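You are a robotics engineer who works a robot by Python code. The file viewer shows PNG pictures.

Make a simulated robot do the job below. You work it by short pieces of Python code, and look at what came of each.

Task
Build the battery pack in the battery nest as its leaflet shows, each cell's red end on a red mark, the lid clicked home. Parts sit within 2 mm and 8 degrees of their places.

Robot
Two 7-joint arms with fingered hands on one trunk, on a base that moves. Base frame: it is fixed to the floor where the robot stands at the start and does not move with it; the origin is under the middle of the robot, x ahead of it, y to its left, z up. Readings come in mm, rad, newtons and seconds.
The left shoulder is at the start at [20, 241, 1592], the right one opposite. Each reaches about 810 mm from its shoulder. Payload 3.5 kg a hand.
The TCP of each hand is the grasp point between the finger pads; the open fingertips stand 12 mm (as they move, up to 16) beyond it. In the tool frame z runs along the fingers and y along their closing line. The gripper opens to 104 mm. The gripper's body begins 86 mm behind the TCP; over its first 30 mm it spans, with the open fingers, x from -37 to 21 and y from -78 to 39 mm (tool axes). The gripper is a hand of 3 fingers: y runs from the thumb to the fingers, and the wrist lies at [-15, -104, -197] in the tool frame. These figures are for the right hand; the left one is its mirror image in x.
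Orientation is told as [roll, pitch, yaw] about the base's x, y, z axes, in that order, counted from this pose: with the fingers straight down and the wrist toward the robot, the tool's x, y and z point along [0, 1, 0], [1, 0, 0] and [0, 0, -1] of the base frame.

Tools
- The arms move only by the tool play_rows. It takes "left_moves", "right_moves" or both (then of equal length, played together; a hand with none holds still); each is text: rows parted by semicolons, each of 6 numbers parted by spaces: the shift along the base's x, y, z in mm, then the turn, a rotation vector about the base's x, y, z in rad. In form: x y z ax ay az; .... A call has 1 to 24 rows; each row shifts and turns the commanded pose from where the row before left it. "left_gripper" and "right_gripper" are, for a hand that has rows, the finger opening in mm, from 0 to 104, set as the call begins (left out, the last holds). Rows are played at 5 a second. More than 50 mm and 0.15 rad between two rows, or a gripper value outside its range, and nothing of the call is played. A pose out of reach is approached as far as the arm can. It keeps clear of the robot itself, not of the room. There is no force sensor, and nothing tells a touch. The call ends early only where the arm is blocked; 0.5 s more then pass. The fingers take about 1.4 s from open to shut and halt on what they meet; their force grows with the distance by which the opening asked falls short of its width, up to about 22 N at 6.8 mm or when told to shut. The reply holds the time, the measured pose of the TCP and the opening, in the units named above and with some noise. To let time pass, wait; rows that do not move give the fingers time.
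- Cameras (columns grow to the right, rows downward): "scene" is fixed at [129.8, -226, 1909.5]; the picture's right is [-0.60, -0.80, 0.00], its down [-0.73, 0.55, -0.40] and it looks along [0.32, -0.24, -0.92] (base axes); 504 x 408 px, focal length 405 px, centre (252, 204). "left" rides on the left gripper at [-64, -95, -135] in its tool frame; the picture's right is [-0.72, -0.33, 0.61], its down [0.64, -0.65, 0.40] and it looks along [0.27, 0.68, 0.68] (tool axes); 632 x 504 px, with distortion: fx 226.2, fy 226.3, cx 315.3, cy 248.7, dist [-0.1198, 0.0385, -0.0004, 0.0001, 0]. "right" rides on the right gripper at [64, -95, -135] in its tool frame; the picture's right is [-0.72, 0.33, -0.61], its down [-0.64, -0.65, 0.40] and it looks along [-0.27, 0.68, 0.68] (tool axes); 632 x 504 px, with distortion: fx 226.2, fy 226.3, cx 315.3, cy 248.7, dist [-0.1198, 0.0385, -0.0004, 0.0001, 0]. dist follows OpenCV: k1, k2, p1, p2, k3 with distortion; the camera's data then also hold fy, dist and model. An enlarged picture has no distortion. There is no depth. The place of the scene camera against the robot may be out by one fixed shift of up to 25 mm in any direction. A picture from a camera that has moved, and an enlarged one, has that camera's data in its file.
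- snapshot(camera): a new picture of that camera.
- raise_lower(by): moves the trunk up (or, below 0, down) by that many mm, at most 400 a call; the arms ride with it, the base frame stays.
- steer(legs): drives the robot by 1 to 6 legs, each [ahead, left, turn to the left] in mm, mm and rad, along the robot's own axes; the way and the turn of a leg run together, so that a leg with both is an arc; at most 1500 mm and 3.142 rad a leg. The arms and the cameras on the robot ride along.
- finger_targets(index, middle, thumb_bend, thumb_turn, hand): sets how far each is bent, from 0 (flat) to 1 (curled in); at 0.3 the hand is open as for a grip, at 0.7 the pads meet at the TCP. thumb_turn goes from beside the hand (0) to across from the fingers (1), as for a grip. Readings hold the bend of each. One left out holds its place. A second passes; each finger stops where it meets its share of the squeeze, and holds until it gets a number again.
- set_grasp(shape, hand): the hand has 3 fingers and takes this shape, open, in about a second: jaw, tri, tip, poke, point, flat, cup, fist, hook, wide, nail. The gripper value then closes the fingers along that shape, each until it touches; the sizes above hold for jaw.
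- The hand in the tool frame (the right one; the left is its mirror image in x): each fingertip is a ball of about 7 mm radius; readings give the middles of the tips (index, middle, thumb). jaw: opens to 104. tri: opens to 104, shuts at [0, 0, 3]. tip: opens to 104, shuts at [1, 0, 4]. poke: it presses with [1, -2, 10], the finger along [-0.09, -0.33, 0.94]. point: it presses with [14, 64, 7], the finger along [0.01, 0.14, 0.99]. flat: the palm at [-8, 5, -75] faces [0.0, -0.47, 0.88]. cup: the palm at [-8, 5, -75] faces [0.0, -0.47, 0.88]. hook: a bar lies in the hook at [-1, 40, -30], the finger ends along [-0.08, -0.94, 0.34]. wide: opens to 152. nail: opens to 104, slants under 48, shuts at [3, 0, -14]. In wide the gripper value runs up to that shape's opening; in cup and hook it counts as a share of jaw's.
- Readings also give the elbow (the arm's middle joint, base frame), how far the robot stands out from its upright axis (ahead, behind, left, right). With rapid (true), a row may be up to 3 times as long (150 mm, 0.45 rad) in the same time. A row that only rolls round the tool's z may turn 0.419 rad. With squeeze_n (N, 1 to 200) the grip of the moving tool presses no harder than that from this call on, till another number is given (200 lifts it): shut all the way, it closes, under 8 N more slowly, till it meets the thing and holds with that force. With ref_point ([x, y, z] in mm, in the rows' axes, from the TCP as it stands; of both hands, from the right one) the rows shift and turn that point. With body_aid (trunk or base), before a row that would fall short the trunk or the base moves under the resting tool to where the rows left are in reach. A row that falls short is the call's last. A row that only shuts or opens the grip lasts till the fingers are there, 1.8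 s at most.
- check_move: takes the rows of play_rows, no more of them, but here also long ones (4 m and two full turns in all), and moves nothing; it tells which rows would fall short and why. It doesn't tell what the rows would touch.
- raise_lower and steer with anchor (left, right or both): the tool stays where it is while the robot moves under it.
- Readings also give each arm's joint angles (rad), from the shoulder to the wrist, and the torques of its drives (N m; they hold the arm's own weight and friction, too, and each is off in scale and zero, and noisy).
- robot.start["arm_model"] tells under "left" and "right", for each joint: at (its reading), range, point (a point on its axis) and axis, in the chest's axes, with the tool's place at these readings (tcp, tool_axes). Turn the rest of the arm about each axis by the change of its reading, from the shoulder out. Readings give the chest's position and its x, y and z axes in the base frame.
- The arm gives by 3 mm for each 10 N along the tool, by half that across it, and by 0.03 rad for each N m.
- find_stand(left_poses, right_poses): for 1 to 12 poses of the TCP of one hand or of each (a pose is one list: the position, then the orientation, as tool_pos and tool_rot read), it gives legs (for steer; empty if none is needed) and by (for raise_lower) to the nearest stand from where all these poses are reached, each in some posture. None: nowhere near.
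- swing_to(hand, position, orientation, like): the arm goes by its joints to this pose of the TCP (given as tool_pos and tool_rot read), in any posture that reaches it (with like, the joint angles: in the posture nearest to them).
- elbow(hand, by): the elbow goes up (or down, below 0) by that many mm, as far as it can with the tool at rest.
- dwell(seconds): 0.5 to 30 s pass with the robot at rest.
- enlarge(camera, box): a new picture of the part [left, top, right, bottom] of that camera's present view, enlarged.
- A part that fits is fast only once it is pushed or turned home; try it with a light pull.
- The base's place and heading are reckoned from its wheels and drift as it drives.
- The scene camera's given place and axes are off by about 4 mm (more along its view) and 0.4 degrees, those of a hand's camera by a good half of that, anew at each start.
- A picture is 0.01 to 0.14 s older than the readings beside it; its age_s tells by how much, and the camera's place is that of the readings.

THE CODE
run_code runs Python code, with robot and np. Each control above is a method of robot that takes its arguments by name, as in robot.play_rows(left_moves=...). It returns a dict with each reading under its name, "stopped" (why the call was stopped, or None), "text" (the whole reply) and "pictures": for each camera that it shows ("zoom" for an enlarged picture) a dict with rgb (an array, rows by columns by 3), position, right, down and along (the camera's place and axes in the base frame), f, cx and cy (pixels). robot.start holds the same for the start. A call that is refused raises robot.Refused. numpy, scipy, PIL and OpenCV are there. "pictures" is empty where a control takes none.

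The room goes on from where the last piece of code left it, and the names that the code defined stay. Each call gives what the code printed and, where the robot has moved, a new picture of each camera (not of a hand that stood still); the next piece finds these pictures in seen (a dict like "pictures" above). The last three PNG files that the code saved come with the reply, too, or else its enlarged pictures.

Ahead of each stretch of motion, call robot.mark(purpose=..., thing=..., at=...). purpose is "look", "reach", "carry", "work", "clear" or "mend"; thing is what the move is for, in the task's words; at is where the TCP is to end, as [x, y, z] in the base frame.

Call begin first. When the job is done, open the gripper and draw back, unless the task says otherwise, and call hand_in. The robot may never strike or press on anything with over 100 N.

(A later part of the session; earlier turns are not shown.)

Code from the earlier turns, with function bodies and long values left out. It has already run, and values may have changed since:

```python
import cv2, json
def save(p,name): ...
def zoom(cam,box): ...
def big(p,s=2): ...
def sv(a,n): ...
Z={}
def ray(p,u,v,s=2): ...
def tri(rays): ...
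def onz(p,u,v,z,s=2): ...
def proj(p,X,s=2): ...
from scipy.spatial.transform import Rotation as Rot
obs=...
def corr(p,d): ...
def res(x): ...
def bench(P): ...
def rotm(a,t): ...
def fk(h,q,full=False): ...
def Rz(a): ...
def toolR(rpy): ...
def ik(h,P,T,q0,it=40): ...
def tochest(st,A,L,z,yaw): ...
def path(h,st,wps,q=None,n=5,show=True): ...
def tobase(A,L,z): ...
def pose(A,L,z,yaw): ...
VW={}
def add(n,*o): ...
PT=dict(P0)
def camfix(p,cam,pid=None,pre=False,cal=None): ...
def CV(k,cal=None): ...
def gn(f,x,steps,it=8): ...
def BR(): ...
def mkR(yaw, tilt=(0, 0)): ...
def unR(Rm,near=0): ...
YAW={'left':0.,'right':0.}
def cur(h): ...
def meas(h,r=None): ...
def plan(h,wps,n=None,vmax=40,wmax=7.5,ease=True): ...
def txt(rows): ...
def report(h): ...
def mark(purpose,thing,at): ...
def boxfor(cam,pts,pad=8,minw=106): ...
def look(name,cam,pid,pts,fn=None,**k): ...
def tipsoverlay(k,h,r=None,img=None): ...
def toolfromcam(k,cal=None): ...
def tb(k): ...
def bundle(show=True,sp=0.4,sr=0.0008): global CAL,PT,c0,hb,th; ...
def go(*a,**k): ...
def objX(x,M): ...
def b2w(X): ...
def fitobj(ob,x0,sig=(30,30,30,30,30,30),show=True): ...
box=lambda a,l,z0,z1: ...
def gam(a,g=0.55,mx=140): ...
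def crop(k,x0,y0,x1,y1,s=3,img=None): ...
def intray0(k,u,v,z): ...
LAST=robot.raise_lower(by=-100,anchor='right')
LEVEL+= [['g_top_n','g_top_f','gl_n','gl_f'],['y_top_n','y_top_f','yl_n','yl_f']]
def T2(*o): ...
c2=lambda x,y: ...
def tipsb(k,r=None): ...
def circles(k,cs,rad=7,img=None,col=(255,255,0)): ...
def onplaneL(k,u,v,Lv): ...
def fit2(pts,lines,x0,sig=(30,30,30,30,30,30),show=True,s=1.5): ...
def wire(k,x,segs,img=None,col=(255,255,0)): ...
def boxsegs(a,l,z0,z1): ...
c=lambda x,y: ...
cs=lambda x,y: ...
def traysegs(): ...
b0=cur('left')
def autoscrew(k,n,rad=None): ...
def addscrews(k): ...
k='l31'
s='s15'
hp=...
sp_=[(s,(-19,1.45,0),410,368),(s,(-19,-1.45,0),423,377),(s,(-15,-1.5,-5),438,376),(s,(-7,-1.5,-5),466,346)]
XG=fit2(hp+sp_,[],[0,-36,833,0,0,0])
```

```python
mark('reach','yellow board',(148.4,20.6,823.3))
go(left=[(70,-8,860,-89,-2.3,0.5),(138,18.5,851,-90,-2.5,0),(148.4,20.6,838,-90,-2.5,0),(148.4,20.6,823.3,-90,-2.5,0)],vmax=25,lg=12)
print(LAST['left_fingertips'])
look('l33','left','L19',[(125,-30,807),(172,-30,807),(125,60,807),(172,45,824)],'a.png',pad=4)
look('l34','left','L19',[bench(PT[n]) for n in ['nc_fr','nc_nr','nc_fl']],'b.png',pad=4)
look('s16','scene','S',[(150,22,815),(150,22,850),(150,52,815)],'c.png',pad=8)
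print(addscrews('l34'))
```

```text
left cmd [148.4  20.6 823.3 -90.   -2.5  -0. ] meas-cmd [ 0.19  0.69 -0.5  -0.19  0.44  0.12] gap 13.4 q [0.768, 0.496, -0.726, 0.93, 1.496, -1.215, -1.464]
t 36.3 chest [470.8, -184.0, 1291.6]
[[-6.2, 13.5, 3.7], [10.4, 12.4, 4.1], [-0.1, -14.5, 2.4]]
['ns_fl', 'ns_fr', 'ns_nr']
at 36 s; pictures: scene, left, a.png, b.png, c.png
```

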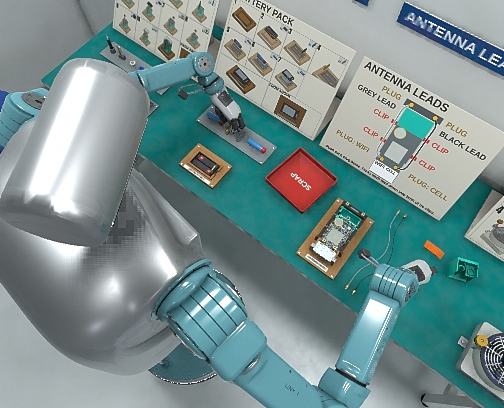

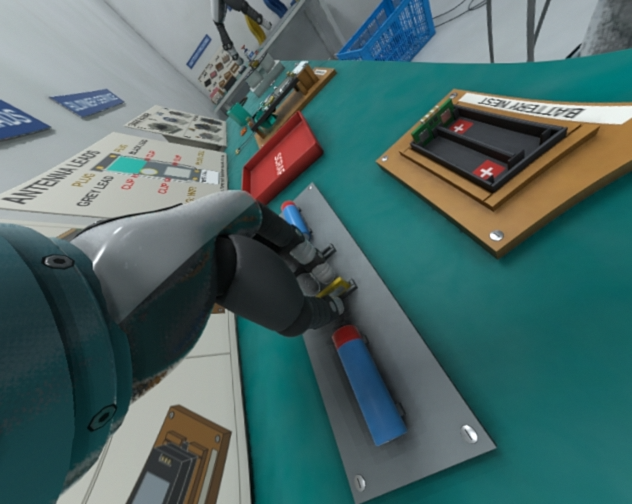

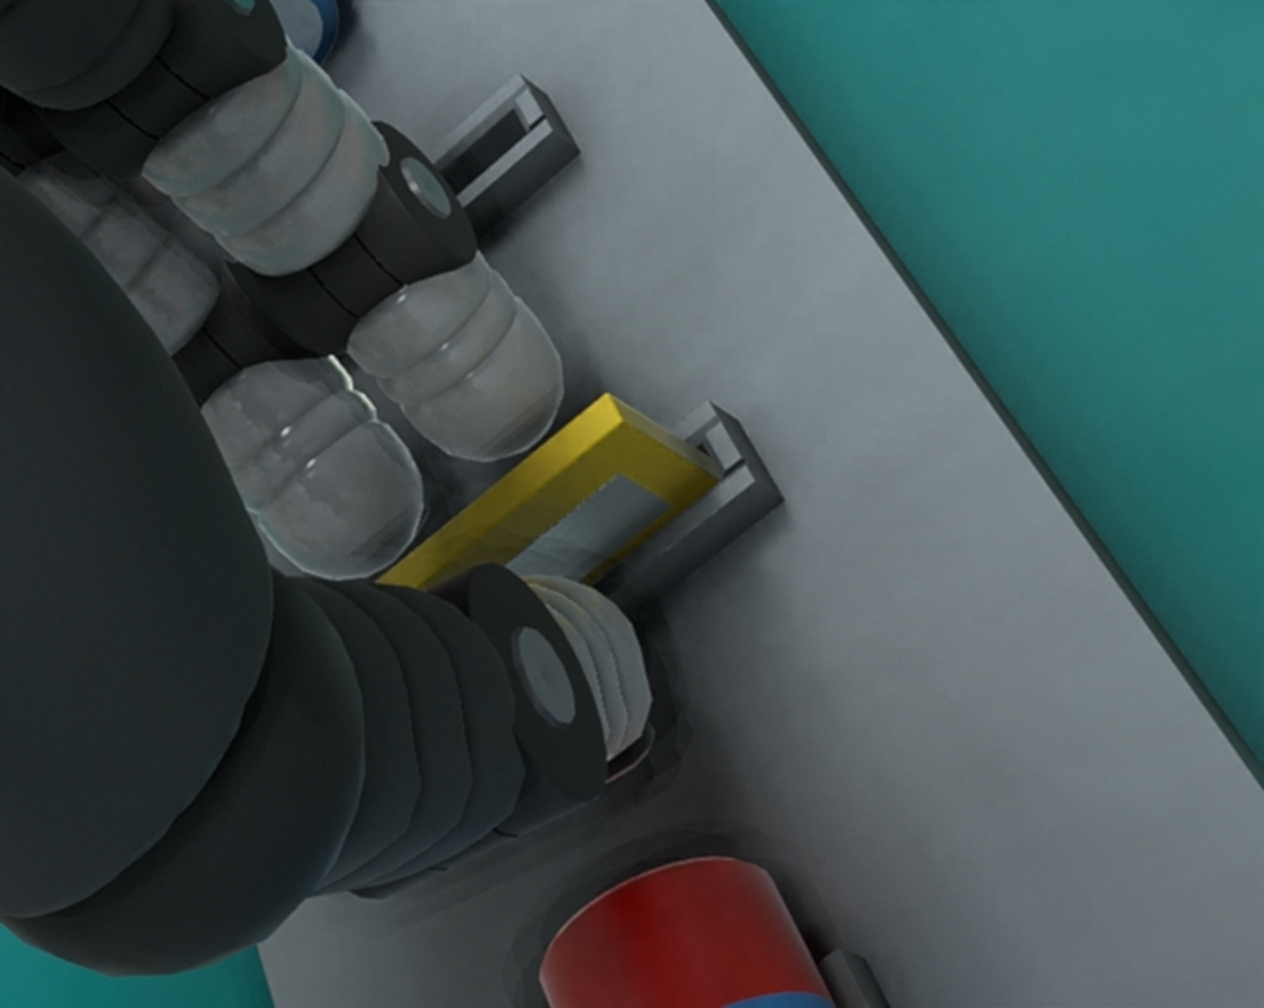

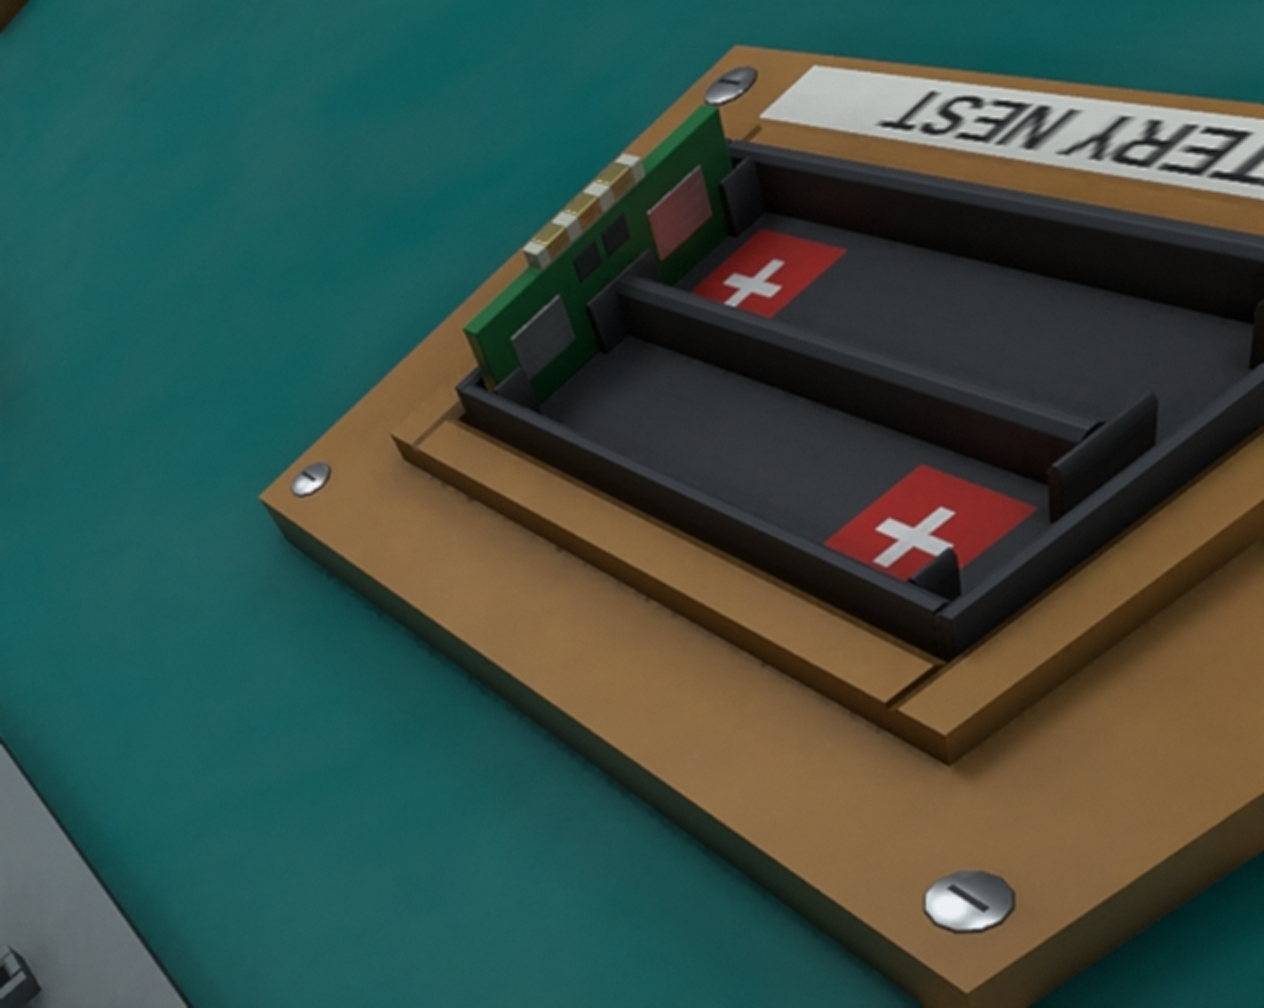

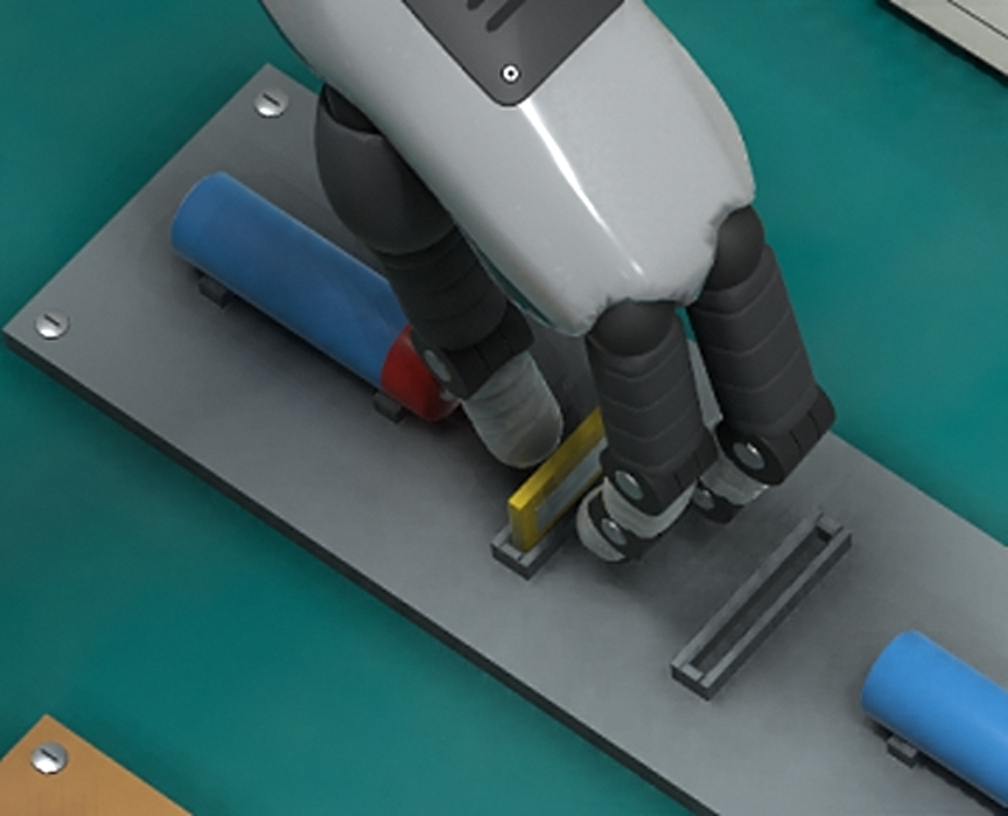

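```python
add('y_top_n',('l33',607,392)); add('yl_n',('l33',622,419))
add('nc_fr',('l34',258,496)); add('nc_nr',('l34',736,44)); add('nc_fl',('l34',967,992)); add('w_fl',('l34',948,735)); add('w_fr',('l34',390,434))
look('l35','left','L19',[(183,128,807),(117,128,807),(150,50,825)],'a.png',pad=8)
bundle(show=False,sp=0.7,sr=0.001)
print(tb('l33'),cur('left')); print(tipsb('l33')); print([bench(PT[n]) for n in['y_top_n','yl_n','y_top_f','yl_f']])
```

```text
[147.75  20.39 823.56 -90.16  -2.28   0.17] [148.33  20.6  823.3  -90.    -2.5    0.  ]
[[141.5    6.77 820.42]
 [158.1    7.81 819.93]
 [147.68  34.78 820.59]]
[array([130.93,  20.27, 825.  ]), array([130.93,  23.24, 825.  ]), array([168.95,  20.27, 825.01]), array([168.91,  23.23, 825.01])]
at 36 s; pictures: a.png
```

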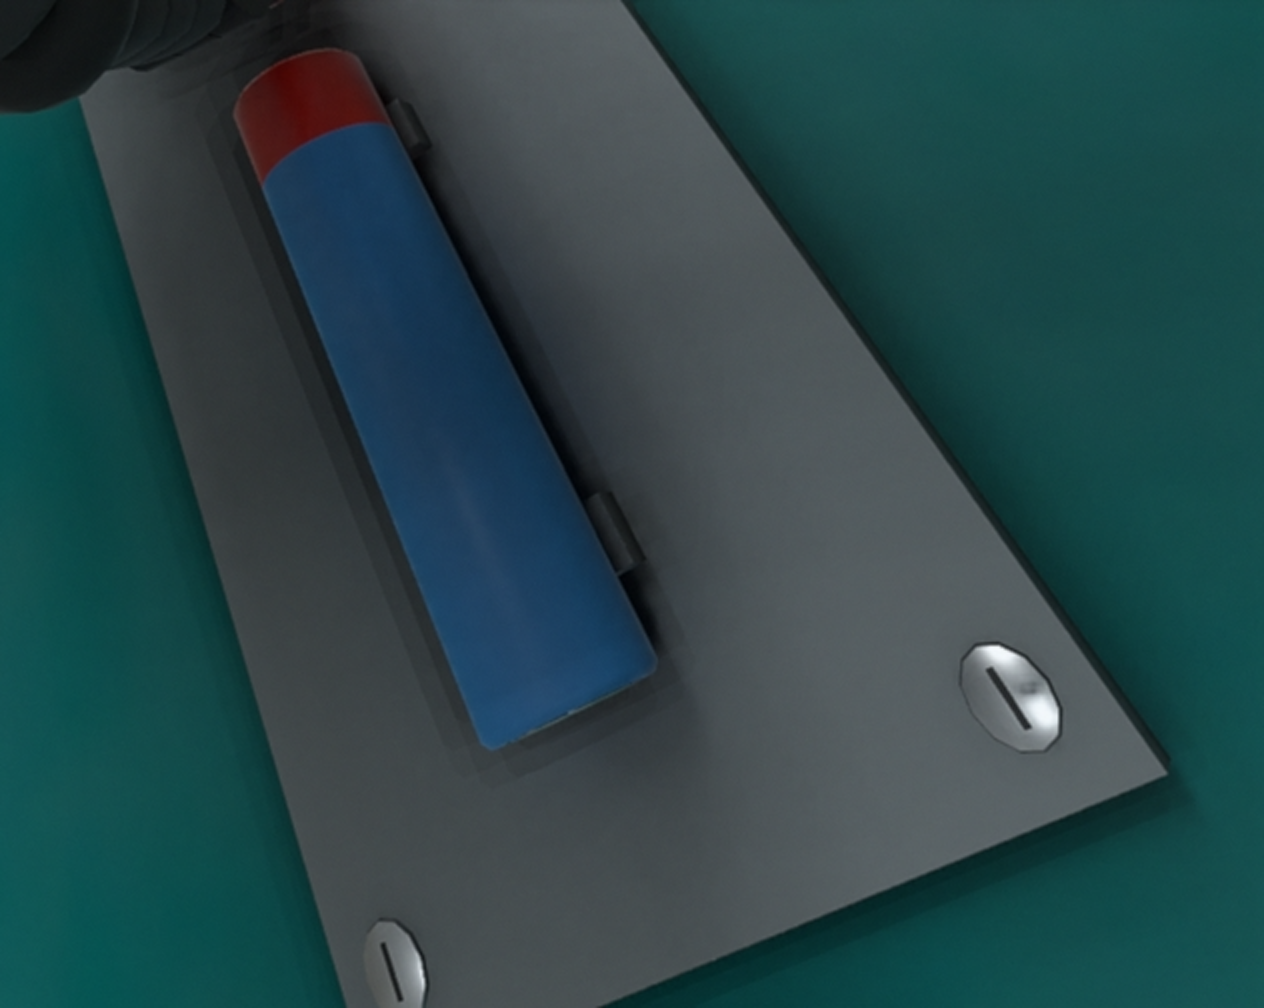

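```python
add('ps_nl',('l35',1011,697))
go(left=[cur('left')],lg=0,sq=6); print(LAST['left_fingertips'])
mark('carry','yellow board',(-3,35,834))
go(left=[cur('left')+[0,0,22,0,0,0]],vmax=7); print(LAST['left_fingertips'])
look('l36','left','L20',[(125,0,830),(172,14,830),(125,44,807),(160,34,845),(125,19,807)],'a.png',pad=4)
look('l37','left','L20',[bench(PT[n]) for n in ['nc_fr','nc_nr','nc_fl']],None,pad=4)
look('s17','scene','S',[(150,22,815),(150,22,860)],'b.png',pad=8)
print(addscrews('l37'))
```

```text
left cmd [148.33  20.6  823.3  -90.    -2.5    0.  ] meas-cmd [ 0.18  1.01 -0.5  -0.19  0.44  0.12] gap 0.0 q [0.768, 0.497, -0.726, 0.932, 1.496, -1.215, -1.463]
t 37.5 chest [470.8, -184.0, 1291.6]
[[-7.2, 5.1, 3.2], [10.8, 6.1, 4.3], [0.1, -8.1, 2.5]]
left cmd [148.33  20.6  845.3  -90.    -2.5    0.  ] meas-cmd [-0.34  0.34 -1.1  -0.13  0.04 -0.11] gap 0.0 q [0.761, 0.539, -0.716, 1.037, 1.494, -1.237, -1.393]
t 38.7 chest [470.8, -184.0, 1291.6]
[[-5.9, 5.4, 3.7], [10.8, 6.1, 4.3], [0.1, -8.1, 2.5]]
['ns_fl', 'ns_fr', 'ns_nr']
at 39 s; pictures: scene, left, a.png, b.png
```

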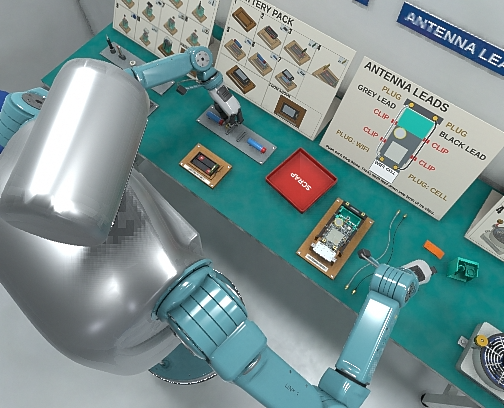

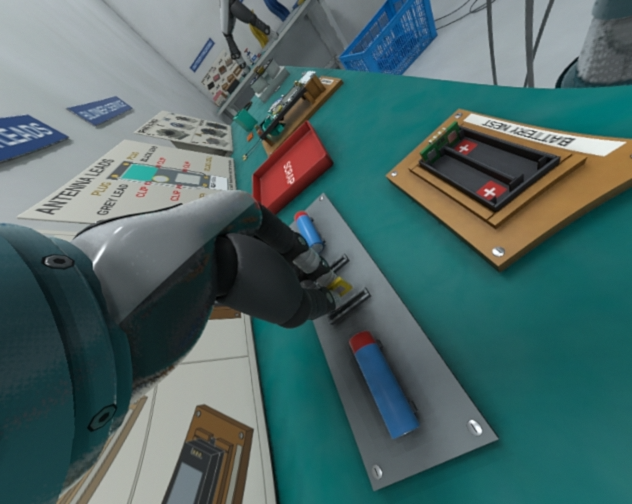

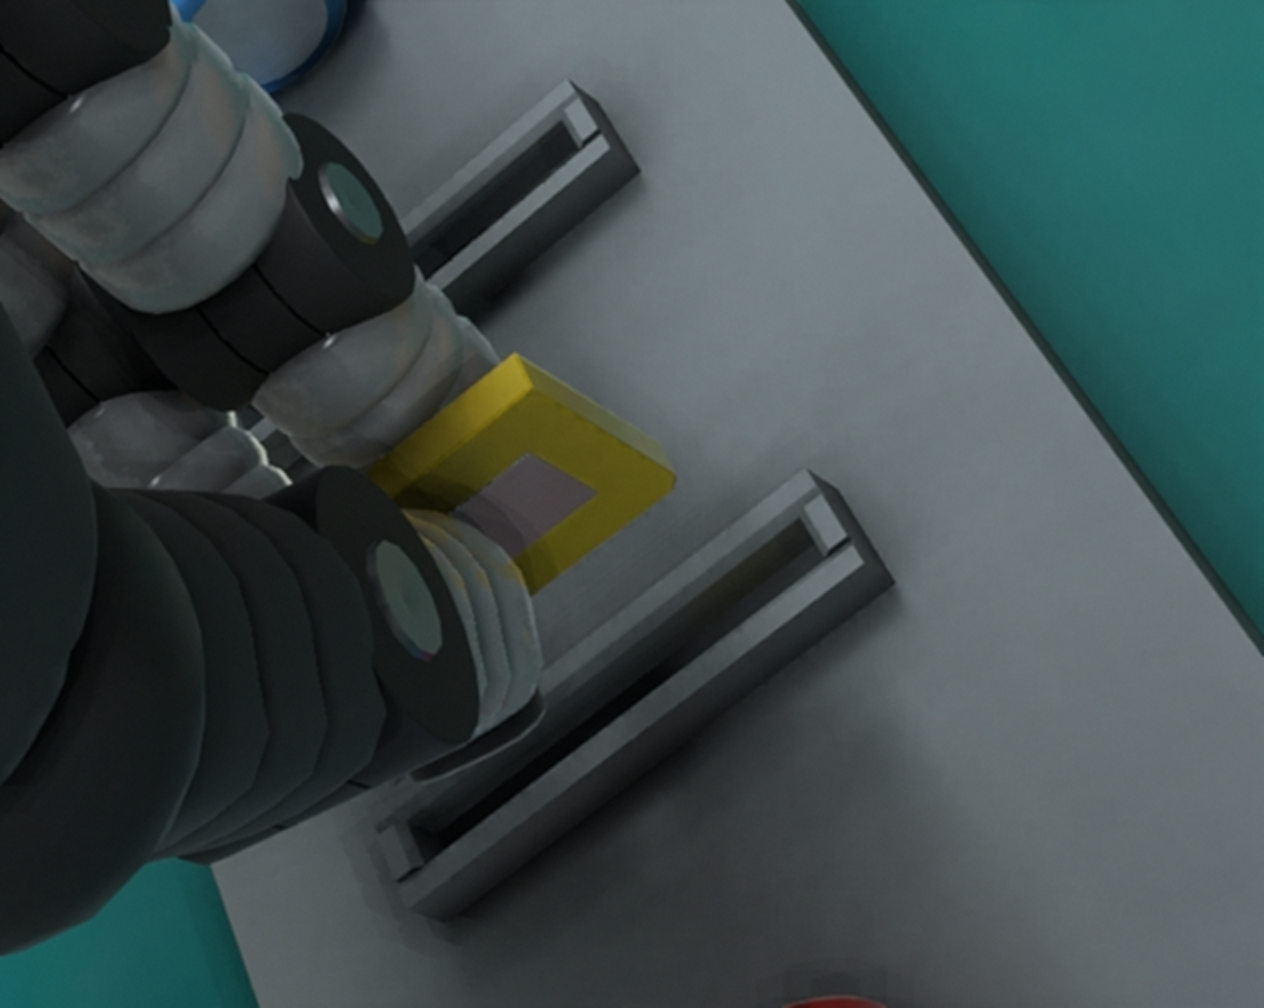

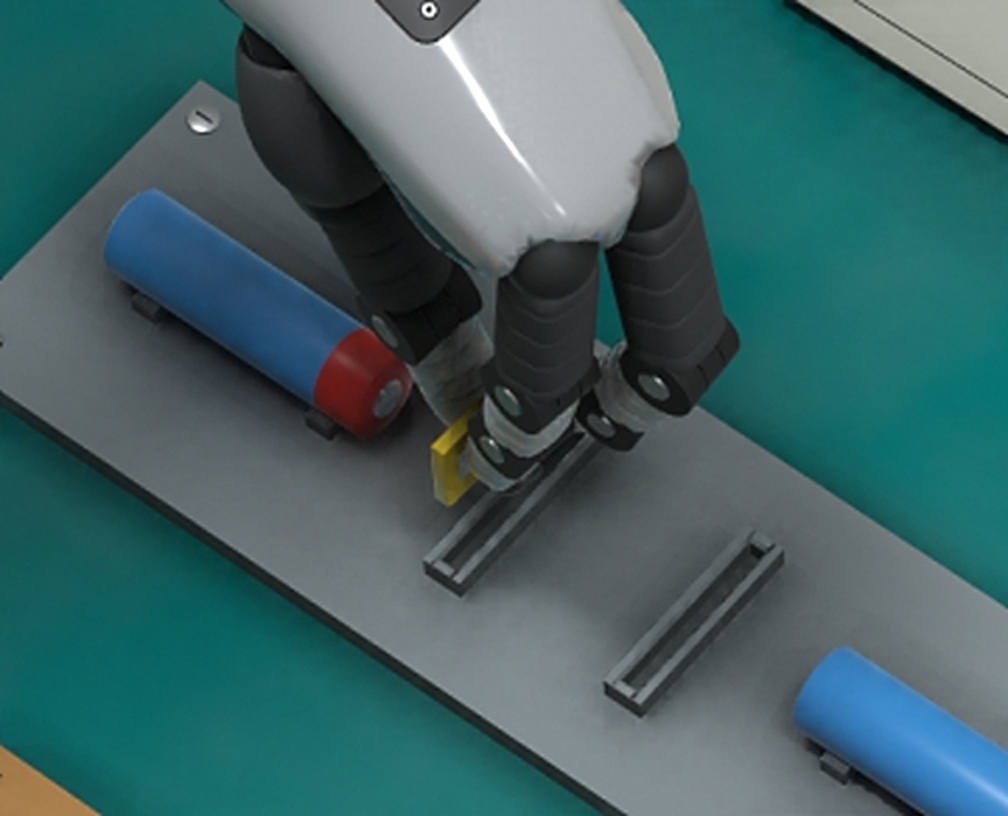

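```python
add('h_y',('l33',784,499),('l36',895,582),('l23',952,699)); add('h_g',('l33',581,151),('l36',641,170),('l23',689,257))
bundle(show=False,sp=0.7,sr=0.001)
k='l36';s='s17'
hp=[(k,(-19,-1.5,0),517,352),(k,(-19,1.5,0),534,389),(k,(-15,1.5,-5),529,453),(k,(-15,1.5,-13.1),599,492)]
hl=[(k,(-19,-1.5,0),(19,-1.5,0),370,467),(k,(-19,1.5,0),(-19,1.5,-17),677,478),(k,(-19,1.5,-13.1),(19,1.5,-13.1),514,556),(k,(-19,1.5,-5),(19,1.5,-5),452,514)]
sp_=[(s,(-19,1.5,0),430,446),(s,(-19,-1.5,0),443,455)]
sl=[(s,(-19,-1.5,0),(-19,-1.5,-17),447,504)]
x1=fit2(hp,hl,[150,21,847,0,0,0],sig=(2,2,1,30,30,30))
x=fit2(hp+sp_,hl+sl,[150,21,847,0,0,0])
t=tb(k); print(t,cur('left'))
def handfor(k,x,xt):
    # tool pose that brings the held object from pose x (seen in view k) to pose xt
    P,Rt=toolfromcam(k)
    Ro=lambda x:BR()@Rot.from_rotvec(np.radians([x[4],x[5],0])).as_matrix()@Rz(np.radians(x[3]))
    D=Ro(xt)@Ro(x).T; Pn=tobase(*xt[:3])+D@(P-tobase(*x[:3])); y,tl=unR(D@Rt,YAW[VW[k][0]]+xt[3]-x[3])
    return np.r_[bench(Pn),y,tl]
print(handfor(k,x,np.array([-0.4,37.25,846.5,0,0,0])))
```

```text
pose [150.05  21.14 847.48  -1.8    0.72  -0.09] sd [0.3  0.67 0.85 0.68 0.6  0.44] 
 res [-0.2, 1.3, -0.3, -0.5, 1.1, -0.9, -0.4, 0.7, 0.9, 0.3, 0.3, -1.7]
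pose [149.7   21.92 848.51  -1.73   0.4   -0.17] sd [0.08 0.25 0.24 0.65 0.49 0.41] 
 res [-0.3, 1.1, -0.2, -0.4, 0.9, -0.6, -0.5, 0.9, 0.1, 0.3, -0.7, -0.1, 0.6, 0.6, 0.4, -1.5, 0.3]
[147.51  20.48 846.07 -90.15  -2.41  -0.1 ] [148.35  20.55 845.3  -90.01  -2.5    0.  ]
[ -2.55  35.73 844.07 -88.41  -2.82  -0.01]
at 39 s; pictures: none, as the robot has not moved
```

```python
go(left=[(110,24,853,-89.6,-2.6,0),(20,34.5,853,-88.5,-2.8,0),(-1.8,35.6,843.5,-88.2,-2.8,0)],vmax=28)
print(LAST['left_fingertips'])
look('l38','left','L21',[(-25,45,823),(25,45,823),(-25,20,815),(0,36,846),(-30,50,815)],'a.png',pad=4)
look('l39','left','L21',[bench(PT[n]) for n in LEVEL[1]],'b.png',pad=4)
look('s18','scene','S',[(-47,68,813),(47,68,813),(-47,0,813),(0,20,850)],'c.png',pad=4)
print(addscrews('l39'),addscrews('l38'),addscrews('s18'))
```

```text
left cmd [ -1.8  35.6 843.5 -88.2  -2.8  -0. ] meas-cmd [-0.53  2.16  0.1  -0.39  0.28  0.05] gap 0.0 q [0.3, 0.915, -0.682, 1.791, 1.456, -0.984, -1.065]
t 40.5 chest [470.8, -184.1, 1291.1]
[[-5.9, 5.4, 3.7], [10.8, 6.1, 4.3], [0.1, -8.1, 2.5]]
['ns_fl', 'ns_nr', 'ns_nl'] [] ['ns_nl']
at 41 s; pictures: scene, left, a.png, b.png, c.png
```

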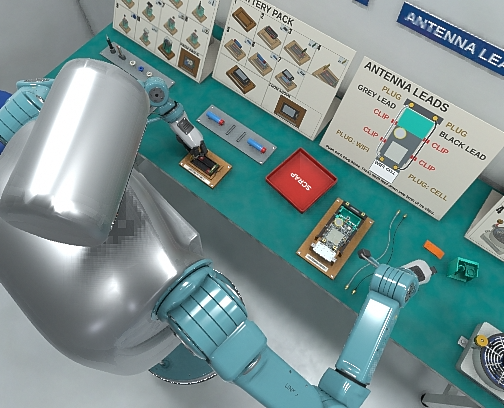

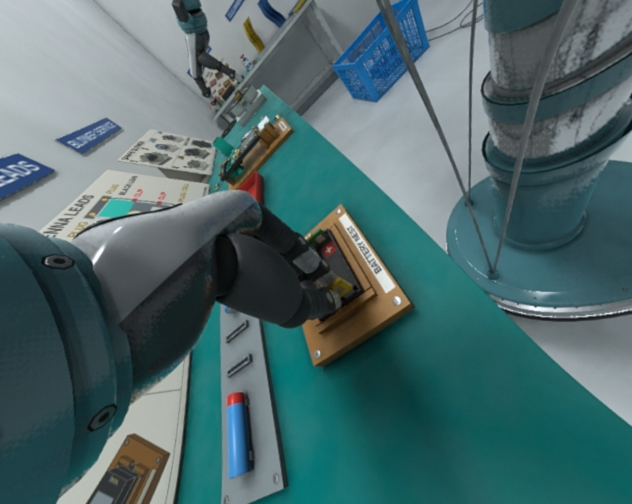

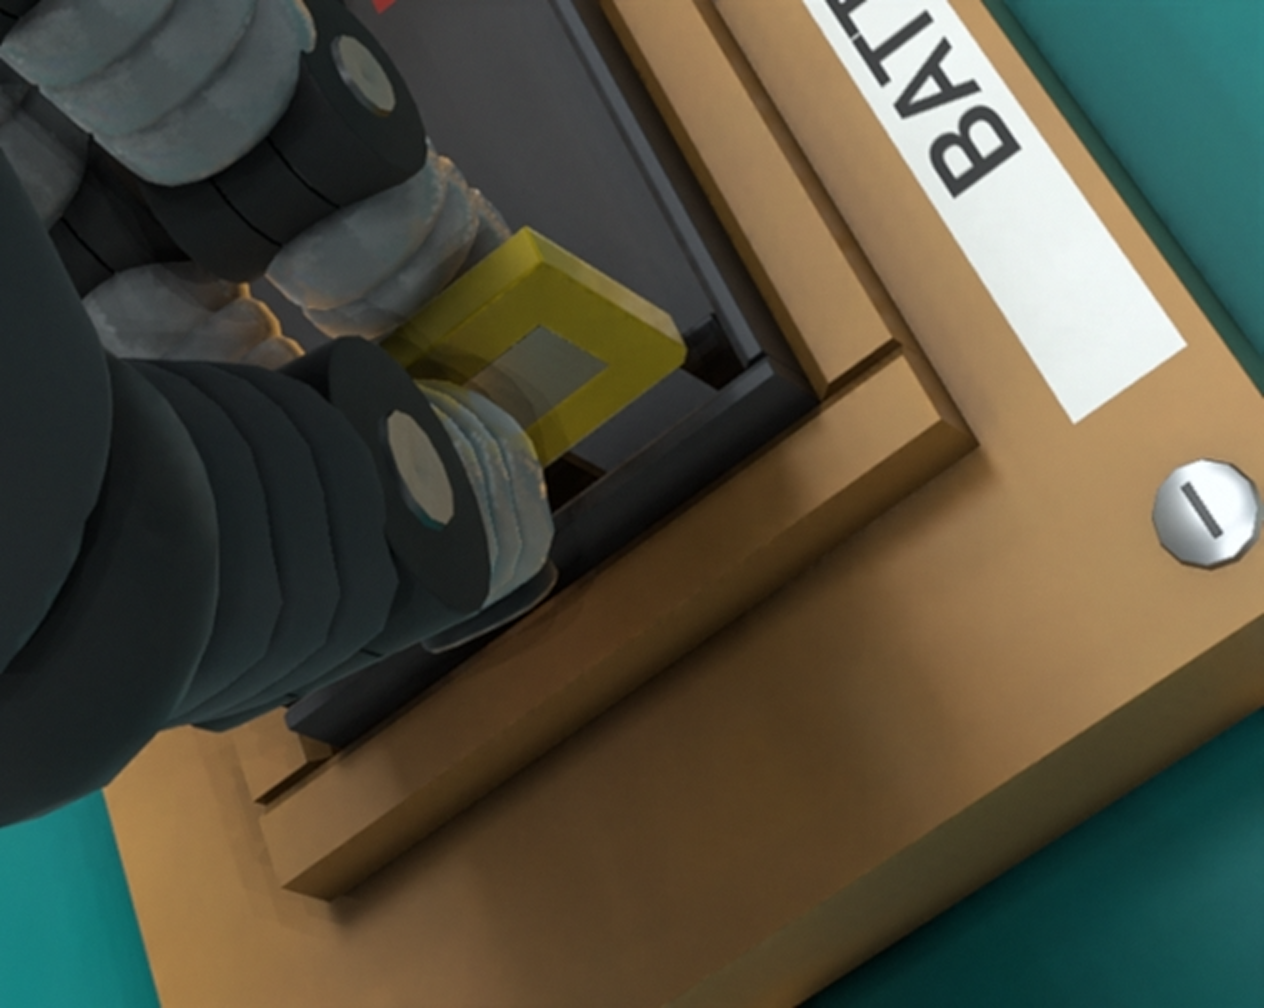

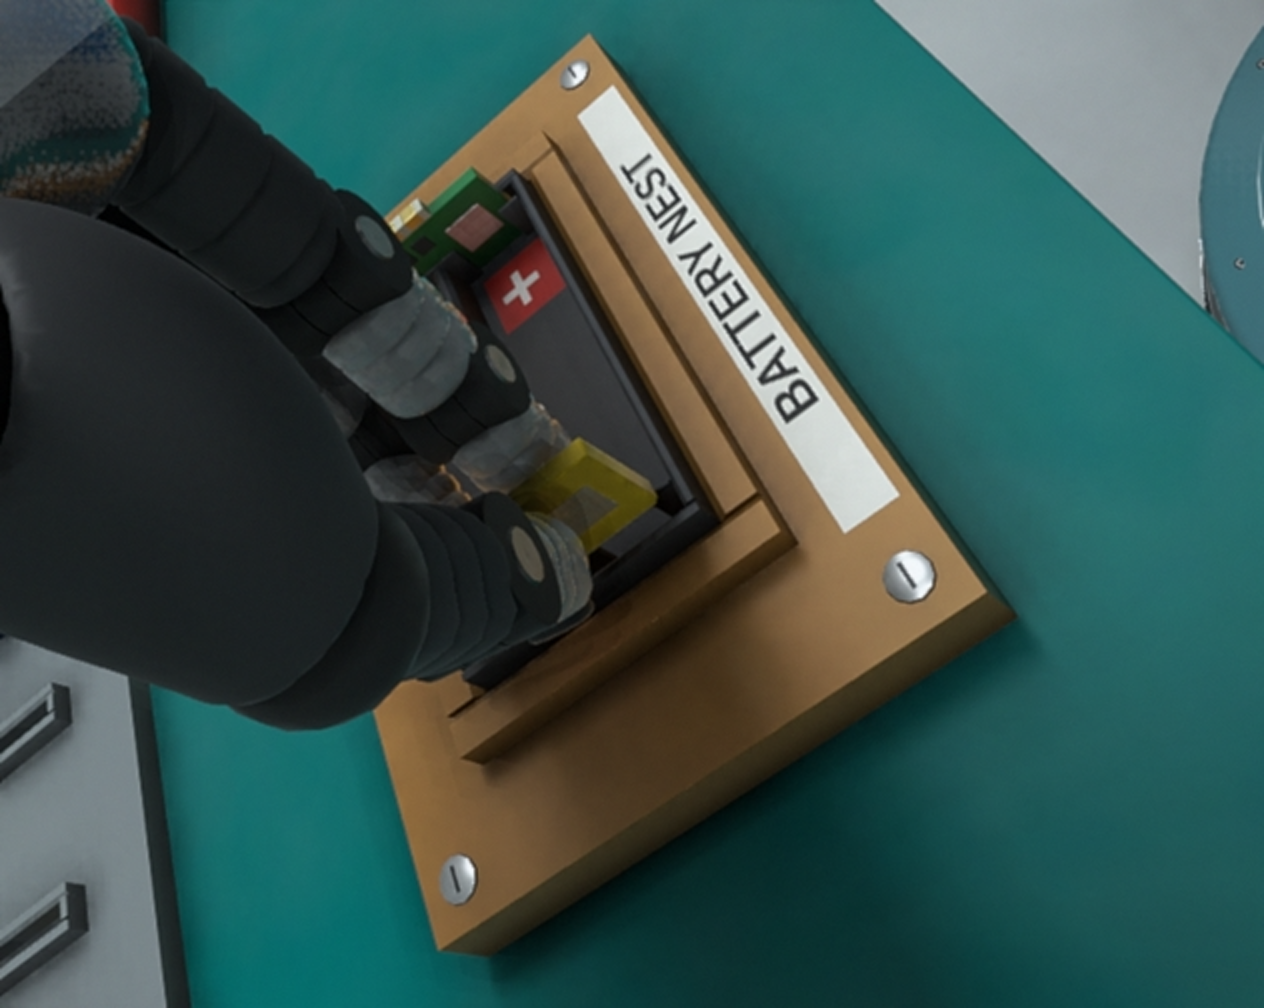

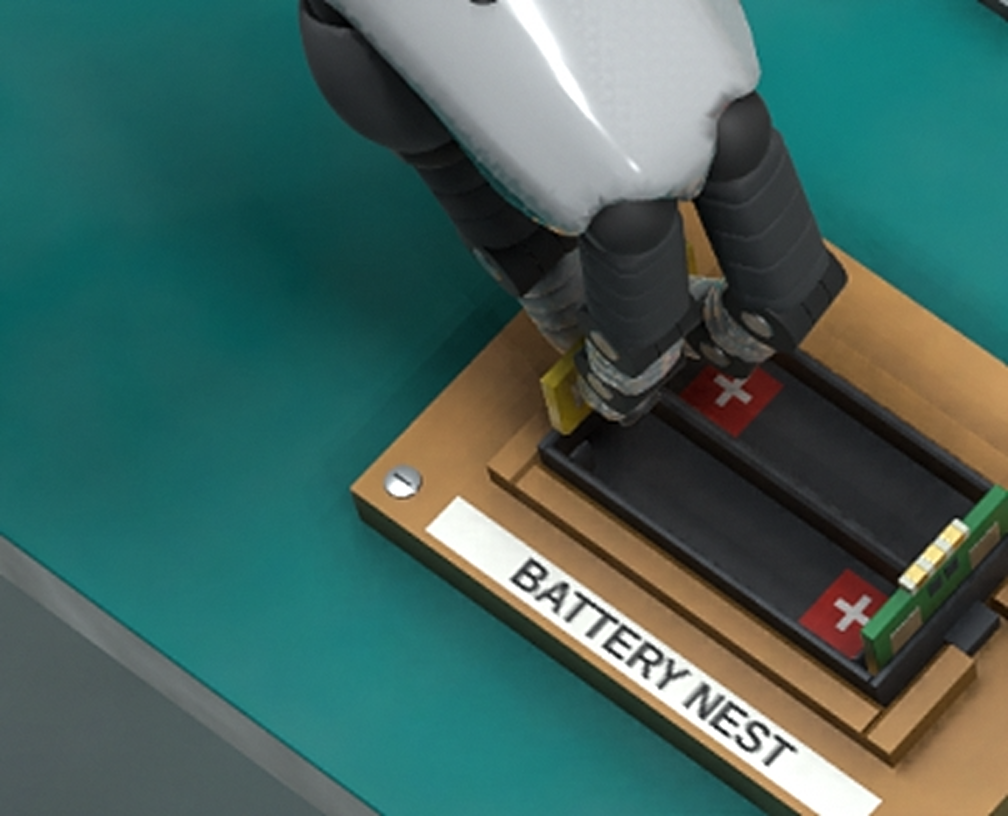

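```python
for n,u,v in [('nc_nr',589,33),('nc_nl',989,591),('nc_fl',438,948)]: add(n,('l39',u,v))
for n,u,v in [('ns_nl',1207,513),('w_nl',942,418),('w_fl',282,887)]: add(n,('l38',u,v))
add('nc_nl',('s18',350,487)); add('w_nl',('s18',488,465))
bundle(show=False,sp=0.7,sr=0.001)
k='l38';s='s18'
print('tray marks',bench(onz(CV('l39'),521,289,PT['Tp_n'][2])),bench(onz(CV(s),853,614,PT['Tp_n'][2])),bench(PT['Tp_n']),bench(onz(CV(s),732,391,PT['Tp_f'][2])),bench(PT['Tp_f']))
hp=[(k,(-19,-1.5,0),527,225),(k,(-19,1.5,0),544,261),(k,(-15,1.5,-5),539,324),(k,(-15,1.5,-13.1),609,364)]
hl=[(k,(-19,-1.5,0),(19,-1.5,0),381,338),(k,(-19,1.5,0),(-19,1.5,-17),687,350),(k,(-19,1.5,-13.1),(19,1.5,-13.1),525,428),(k,(-19,1.5,-5),(19,1.5,-5),463,385)]
sp_=[(s,(-19,1.5,0),539,377),(s,(-19,-1.5,0),551,386)]
sl=[(s,(-19,-1.5,0),(-19,-1.5,-17),562,434)]
x=fit2(hp+sp_,hl+sl,[0,37,846,0,0,0])
print(objX(x,[(-19,0,-17.3),(19,0,-17.3)]),tb(k),cur('left'))
XT=np.array([-0.4,0.7,PT['nc_nl'][2],0,0,0])
sv(wire(k,XT,traysegs(),wire(k,x,boxsegs(19,1.5,-17.3,0)),(0,255,255)),'a.png')
sv(crop(s,480,320,720,530,4,wire(s,XT,traysegs(),wire(s,x,boxsegs(19,1.5,-17.3,0)),(0,255,255))),'b.png')
```

```text
tray marks [-10.67 -22.37 815.61] [-11.23 -23.31 815.61] [-10.71 -23.   815.61] [ 10.68  24.56 815.64] [ 11.2   24.7  815.64]
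pose [ -0.79  37.68 846.47  -0.43   0.73   0.32] sd [0.08 0.25 0.23 0.65 0.49 0.41] 
 res [-0.1, 0.2, -0.6, -0.4, 1.2, 0.2, 0.3, 1.0, -0.5, -0.5, 0.0, -0.4, 0.6, 0.5, 0.0, -1.6, 1.4]
[[-19.88  38.04 829.28]
 [ 18.11  37.75 829.06]] [ -2.9   35.89 843.71 -88.49  -2.65   0.02] [ -1.69  35.6  843.5  -88.21  -2.8    0.  ]
at 41 s; pictures: a.png, b.png
```

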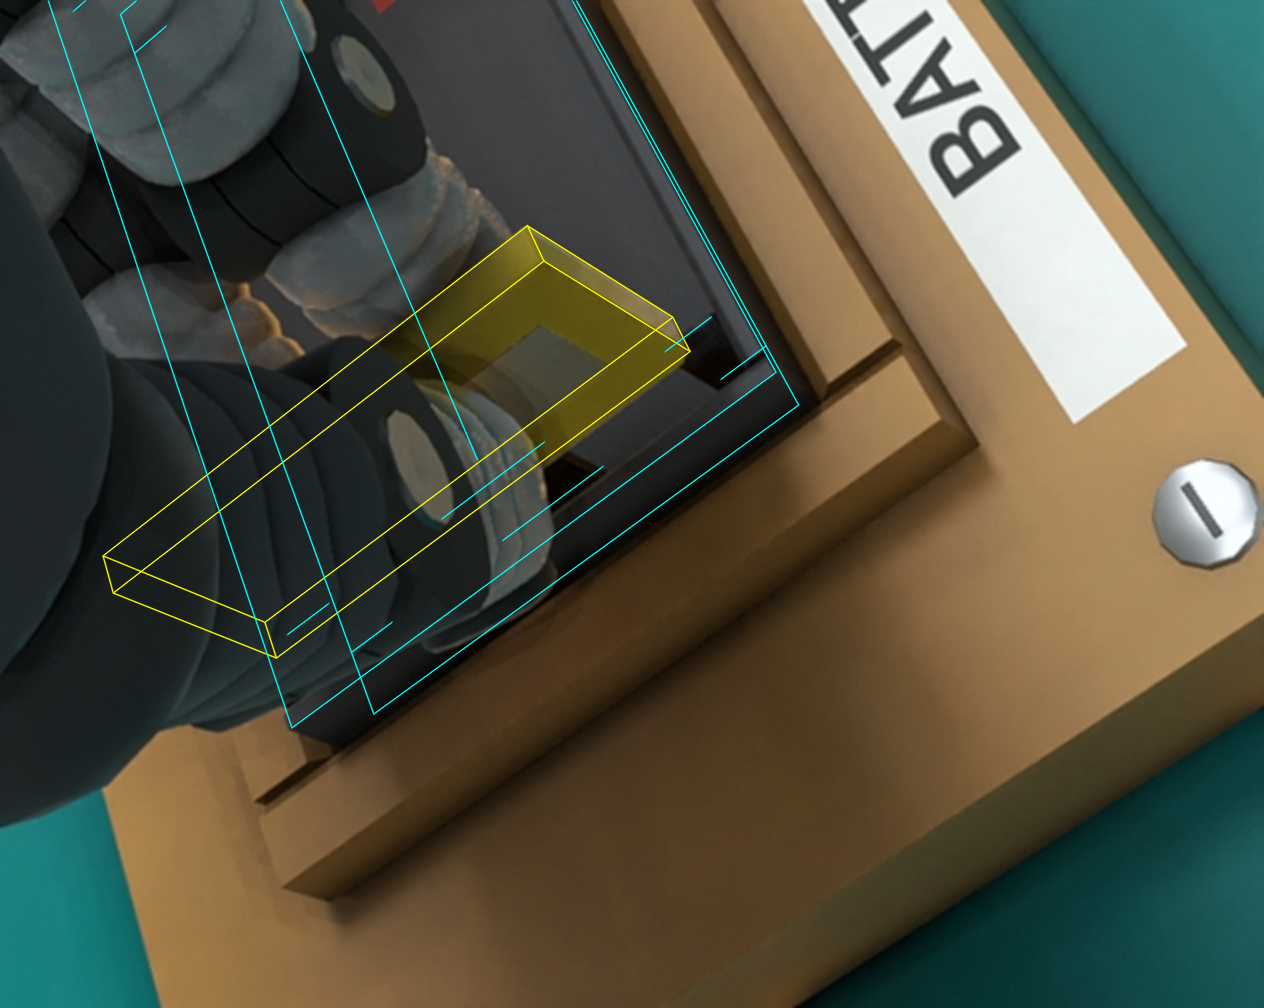

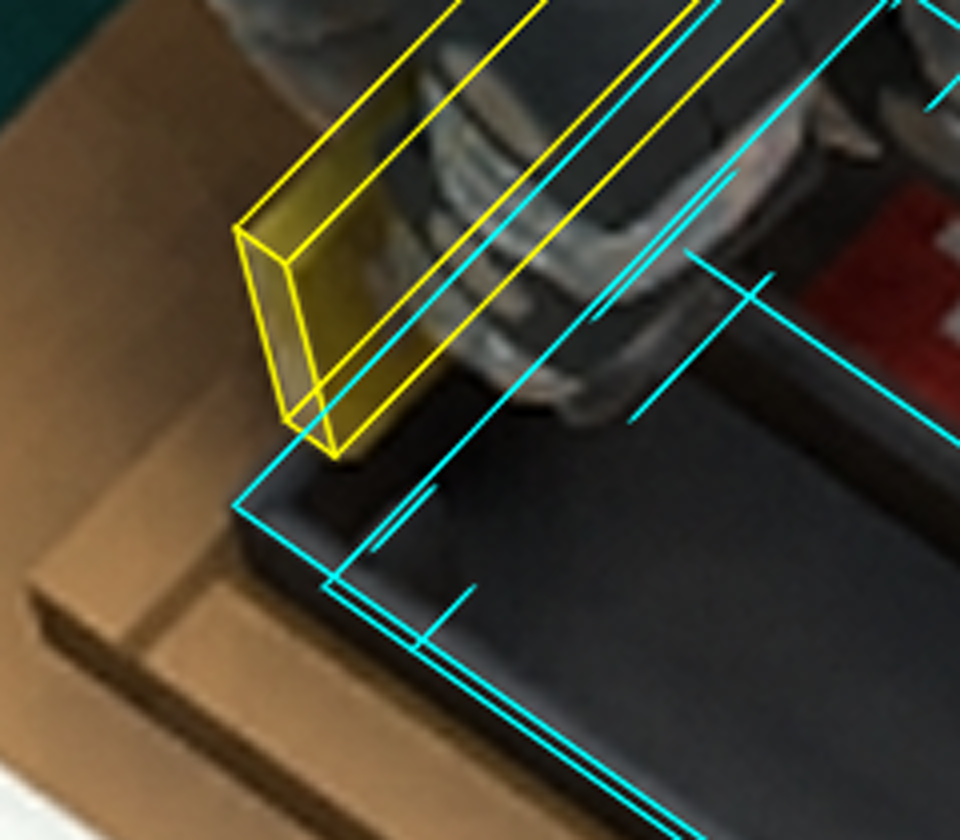

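```python
b0=cur('left')
go(left=[b0+[0.5,-0.5,-3,0.4,-0.4,0],b0+[0.5,-0.5,-10,0.4,-0.4,0]],vmax=3)
print(LAST['left_fingertips'])
look('l40','left','L22',[(-25,45,823),(25,45,823),(-25,20,815),(0,36,838),(-30,50,815)],'a.png',pad=4)
look('s19','scene','S',[(-47,68,813),(47,68,813),(-47,0,813),(0,20,850)],'b.png',pad=4)
```

```text
left cmd [ -1.19  35.1  833.5  -87.81  -3.2    0.  ] meas-cmd [ 0.26  1.1   3.9  -0.34 -0.18  0.06] gap 0.0 q [0.291, 0.899, -0.679, 1.763, 1.47, -0.969, -1.093]
t 41.6 chest [470.6, -183.6, 1291.2]
[[-5.9, 5.4, 3.7], [10.8, 6.1, 4.3], [0.1, -8.1, 2.5]]
at 42 s; pictures: scene, left, a.png, b.png
```

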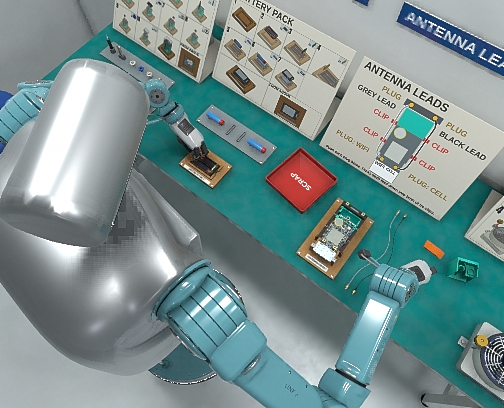

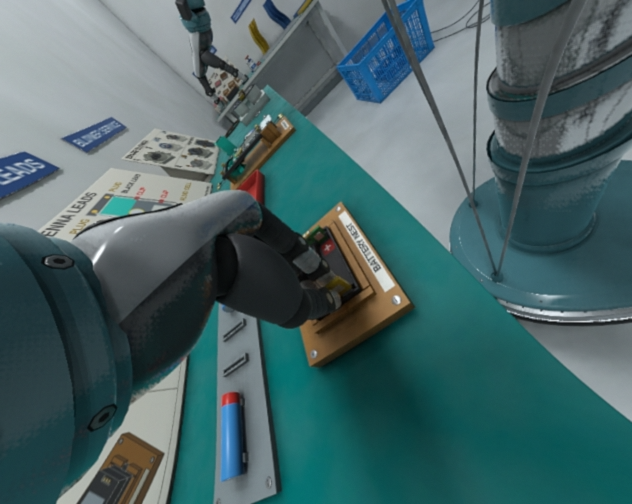

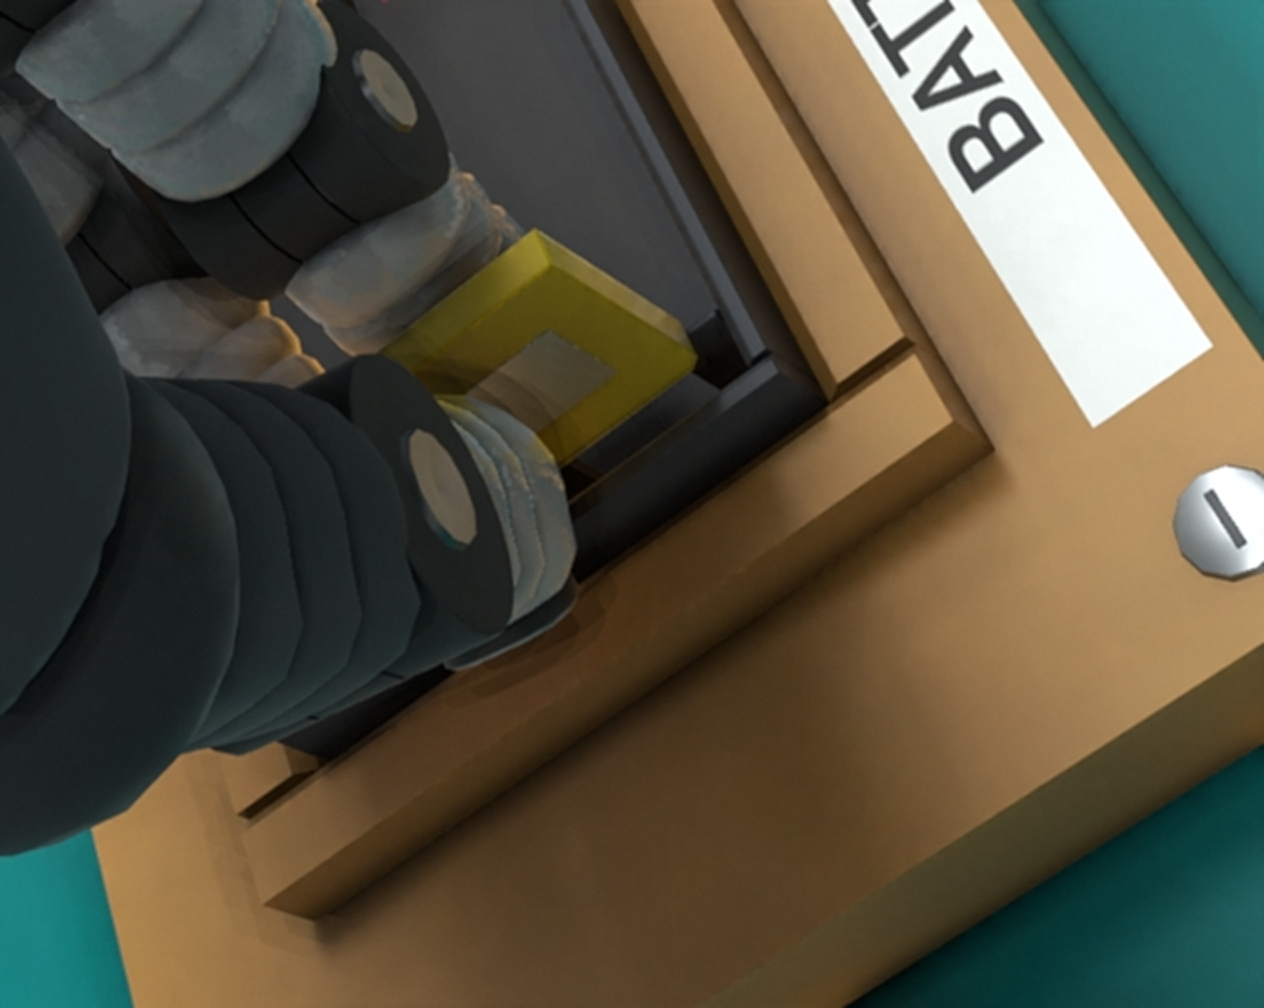

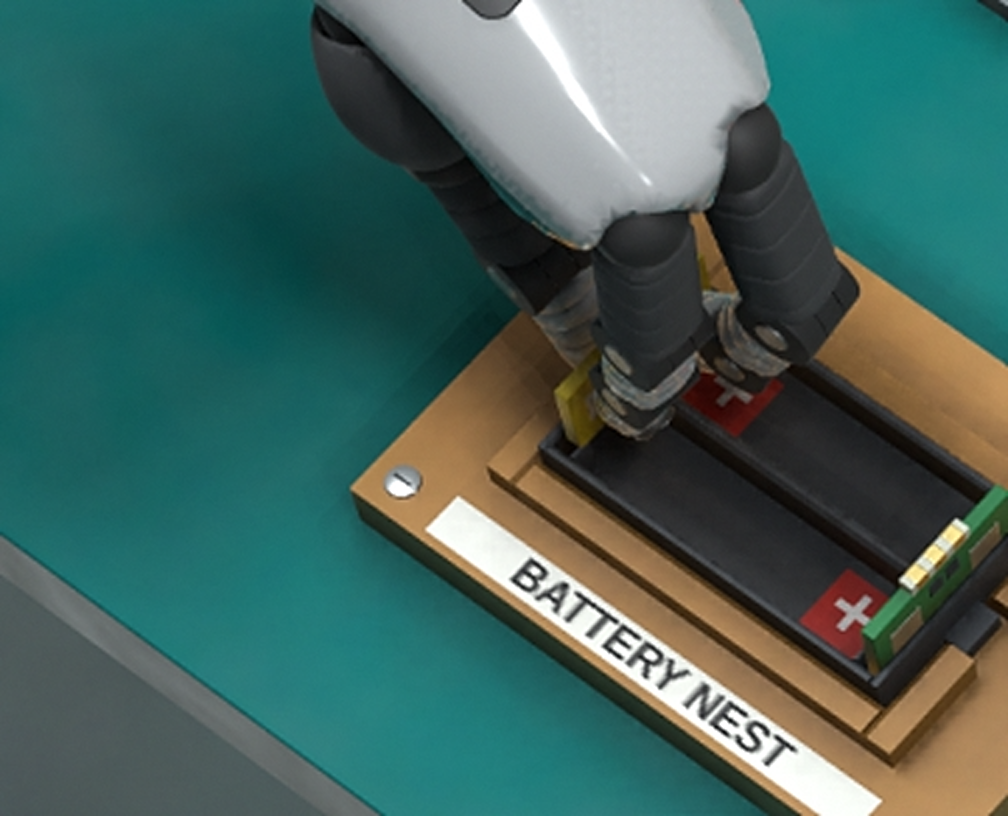

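```python
look('l41','left','L22',[bench(PT[n]) for n in LEVEL[1]],None,pad=4); print(addscrews('l41'))
for n,u,v in [('w_nl',953,420),('w_fl',262,904)]: add(n,('l40',u,v))
bundle(show=False,sp=0.7,sr=0.001)
sv(gam(crop('l40',440,200,840,540),0.7,140),'a.png'); sv(gam(crop('s19',510,330,690,490,6),0.7,140),'b.png'); sv(big(Z['l41']),'c.png')
print(tb('l40'),cur('left'))
```

```text
['ns_fl', 'ns_nr', 'ns_nl']
[ -1.65  34.42 837.48 -87.94  -3.55   0.  ] [ -1.15  35.14 833.5  -87.82  -3.2    0.  ]
at 42 s; pictures: a.png, b.png, c.png
```

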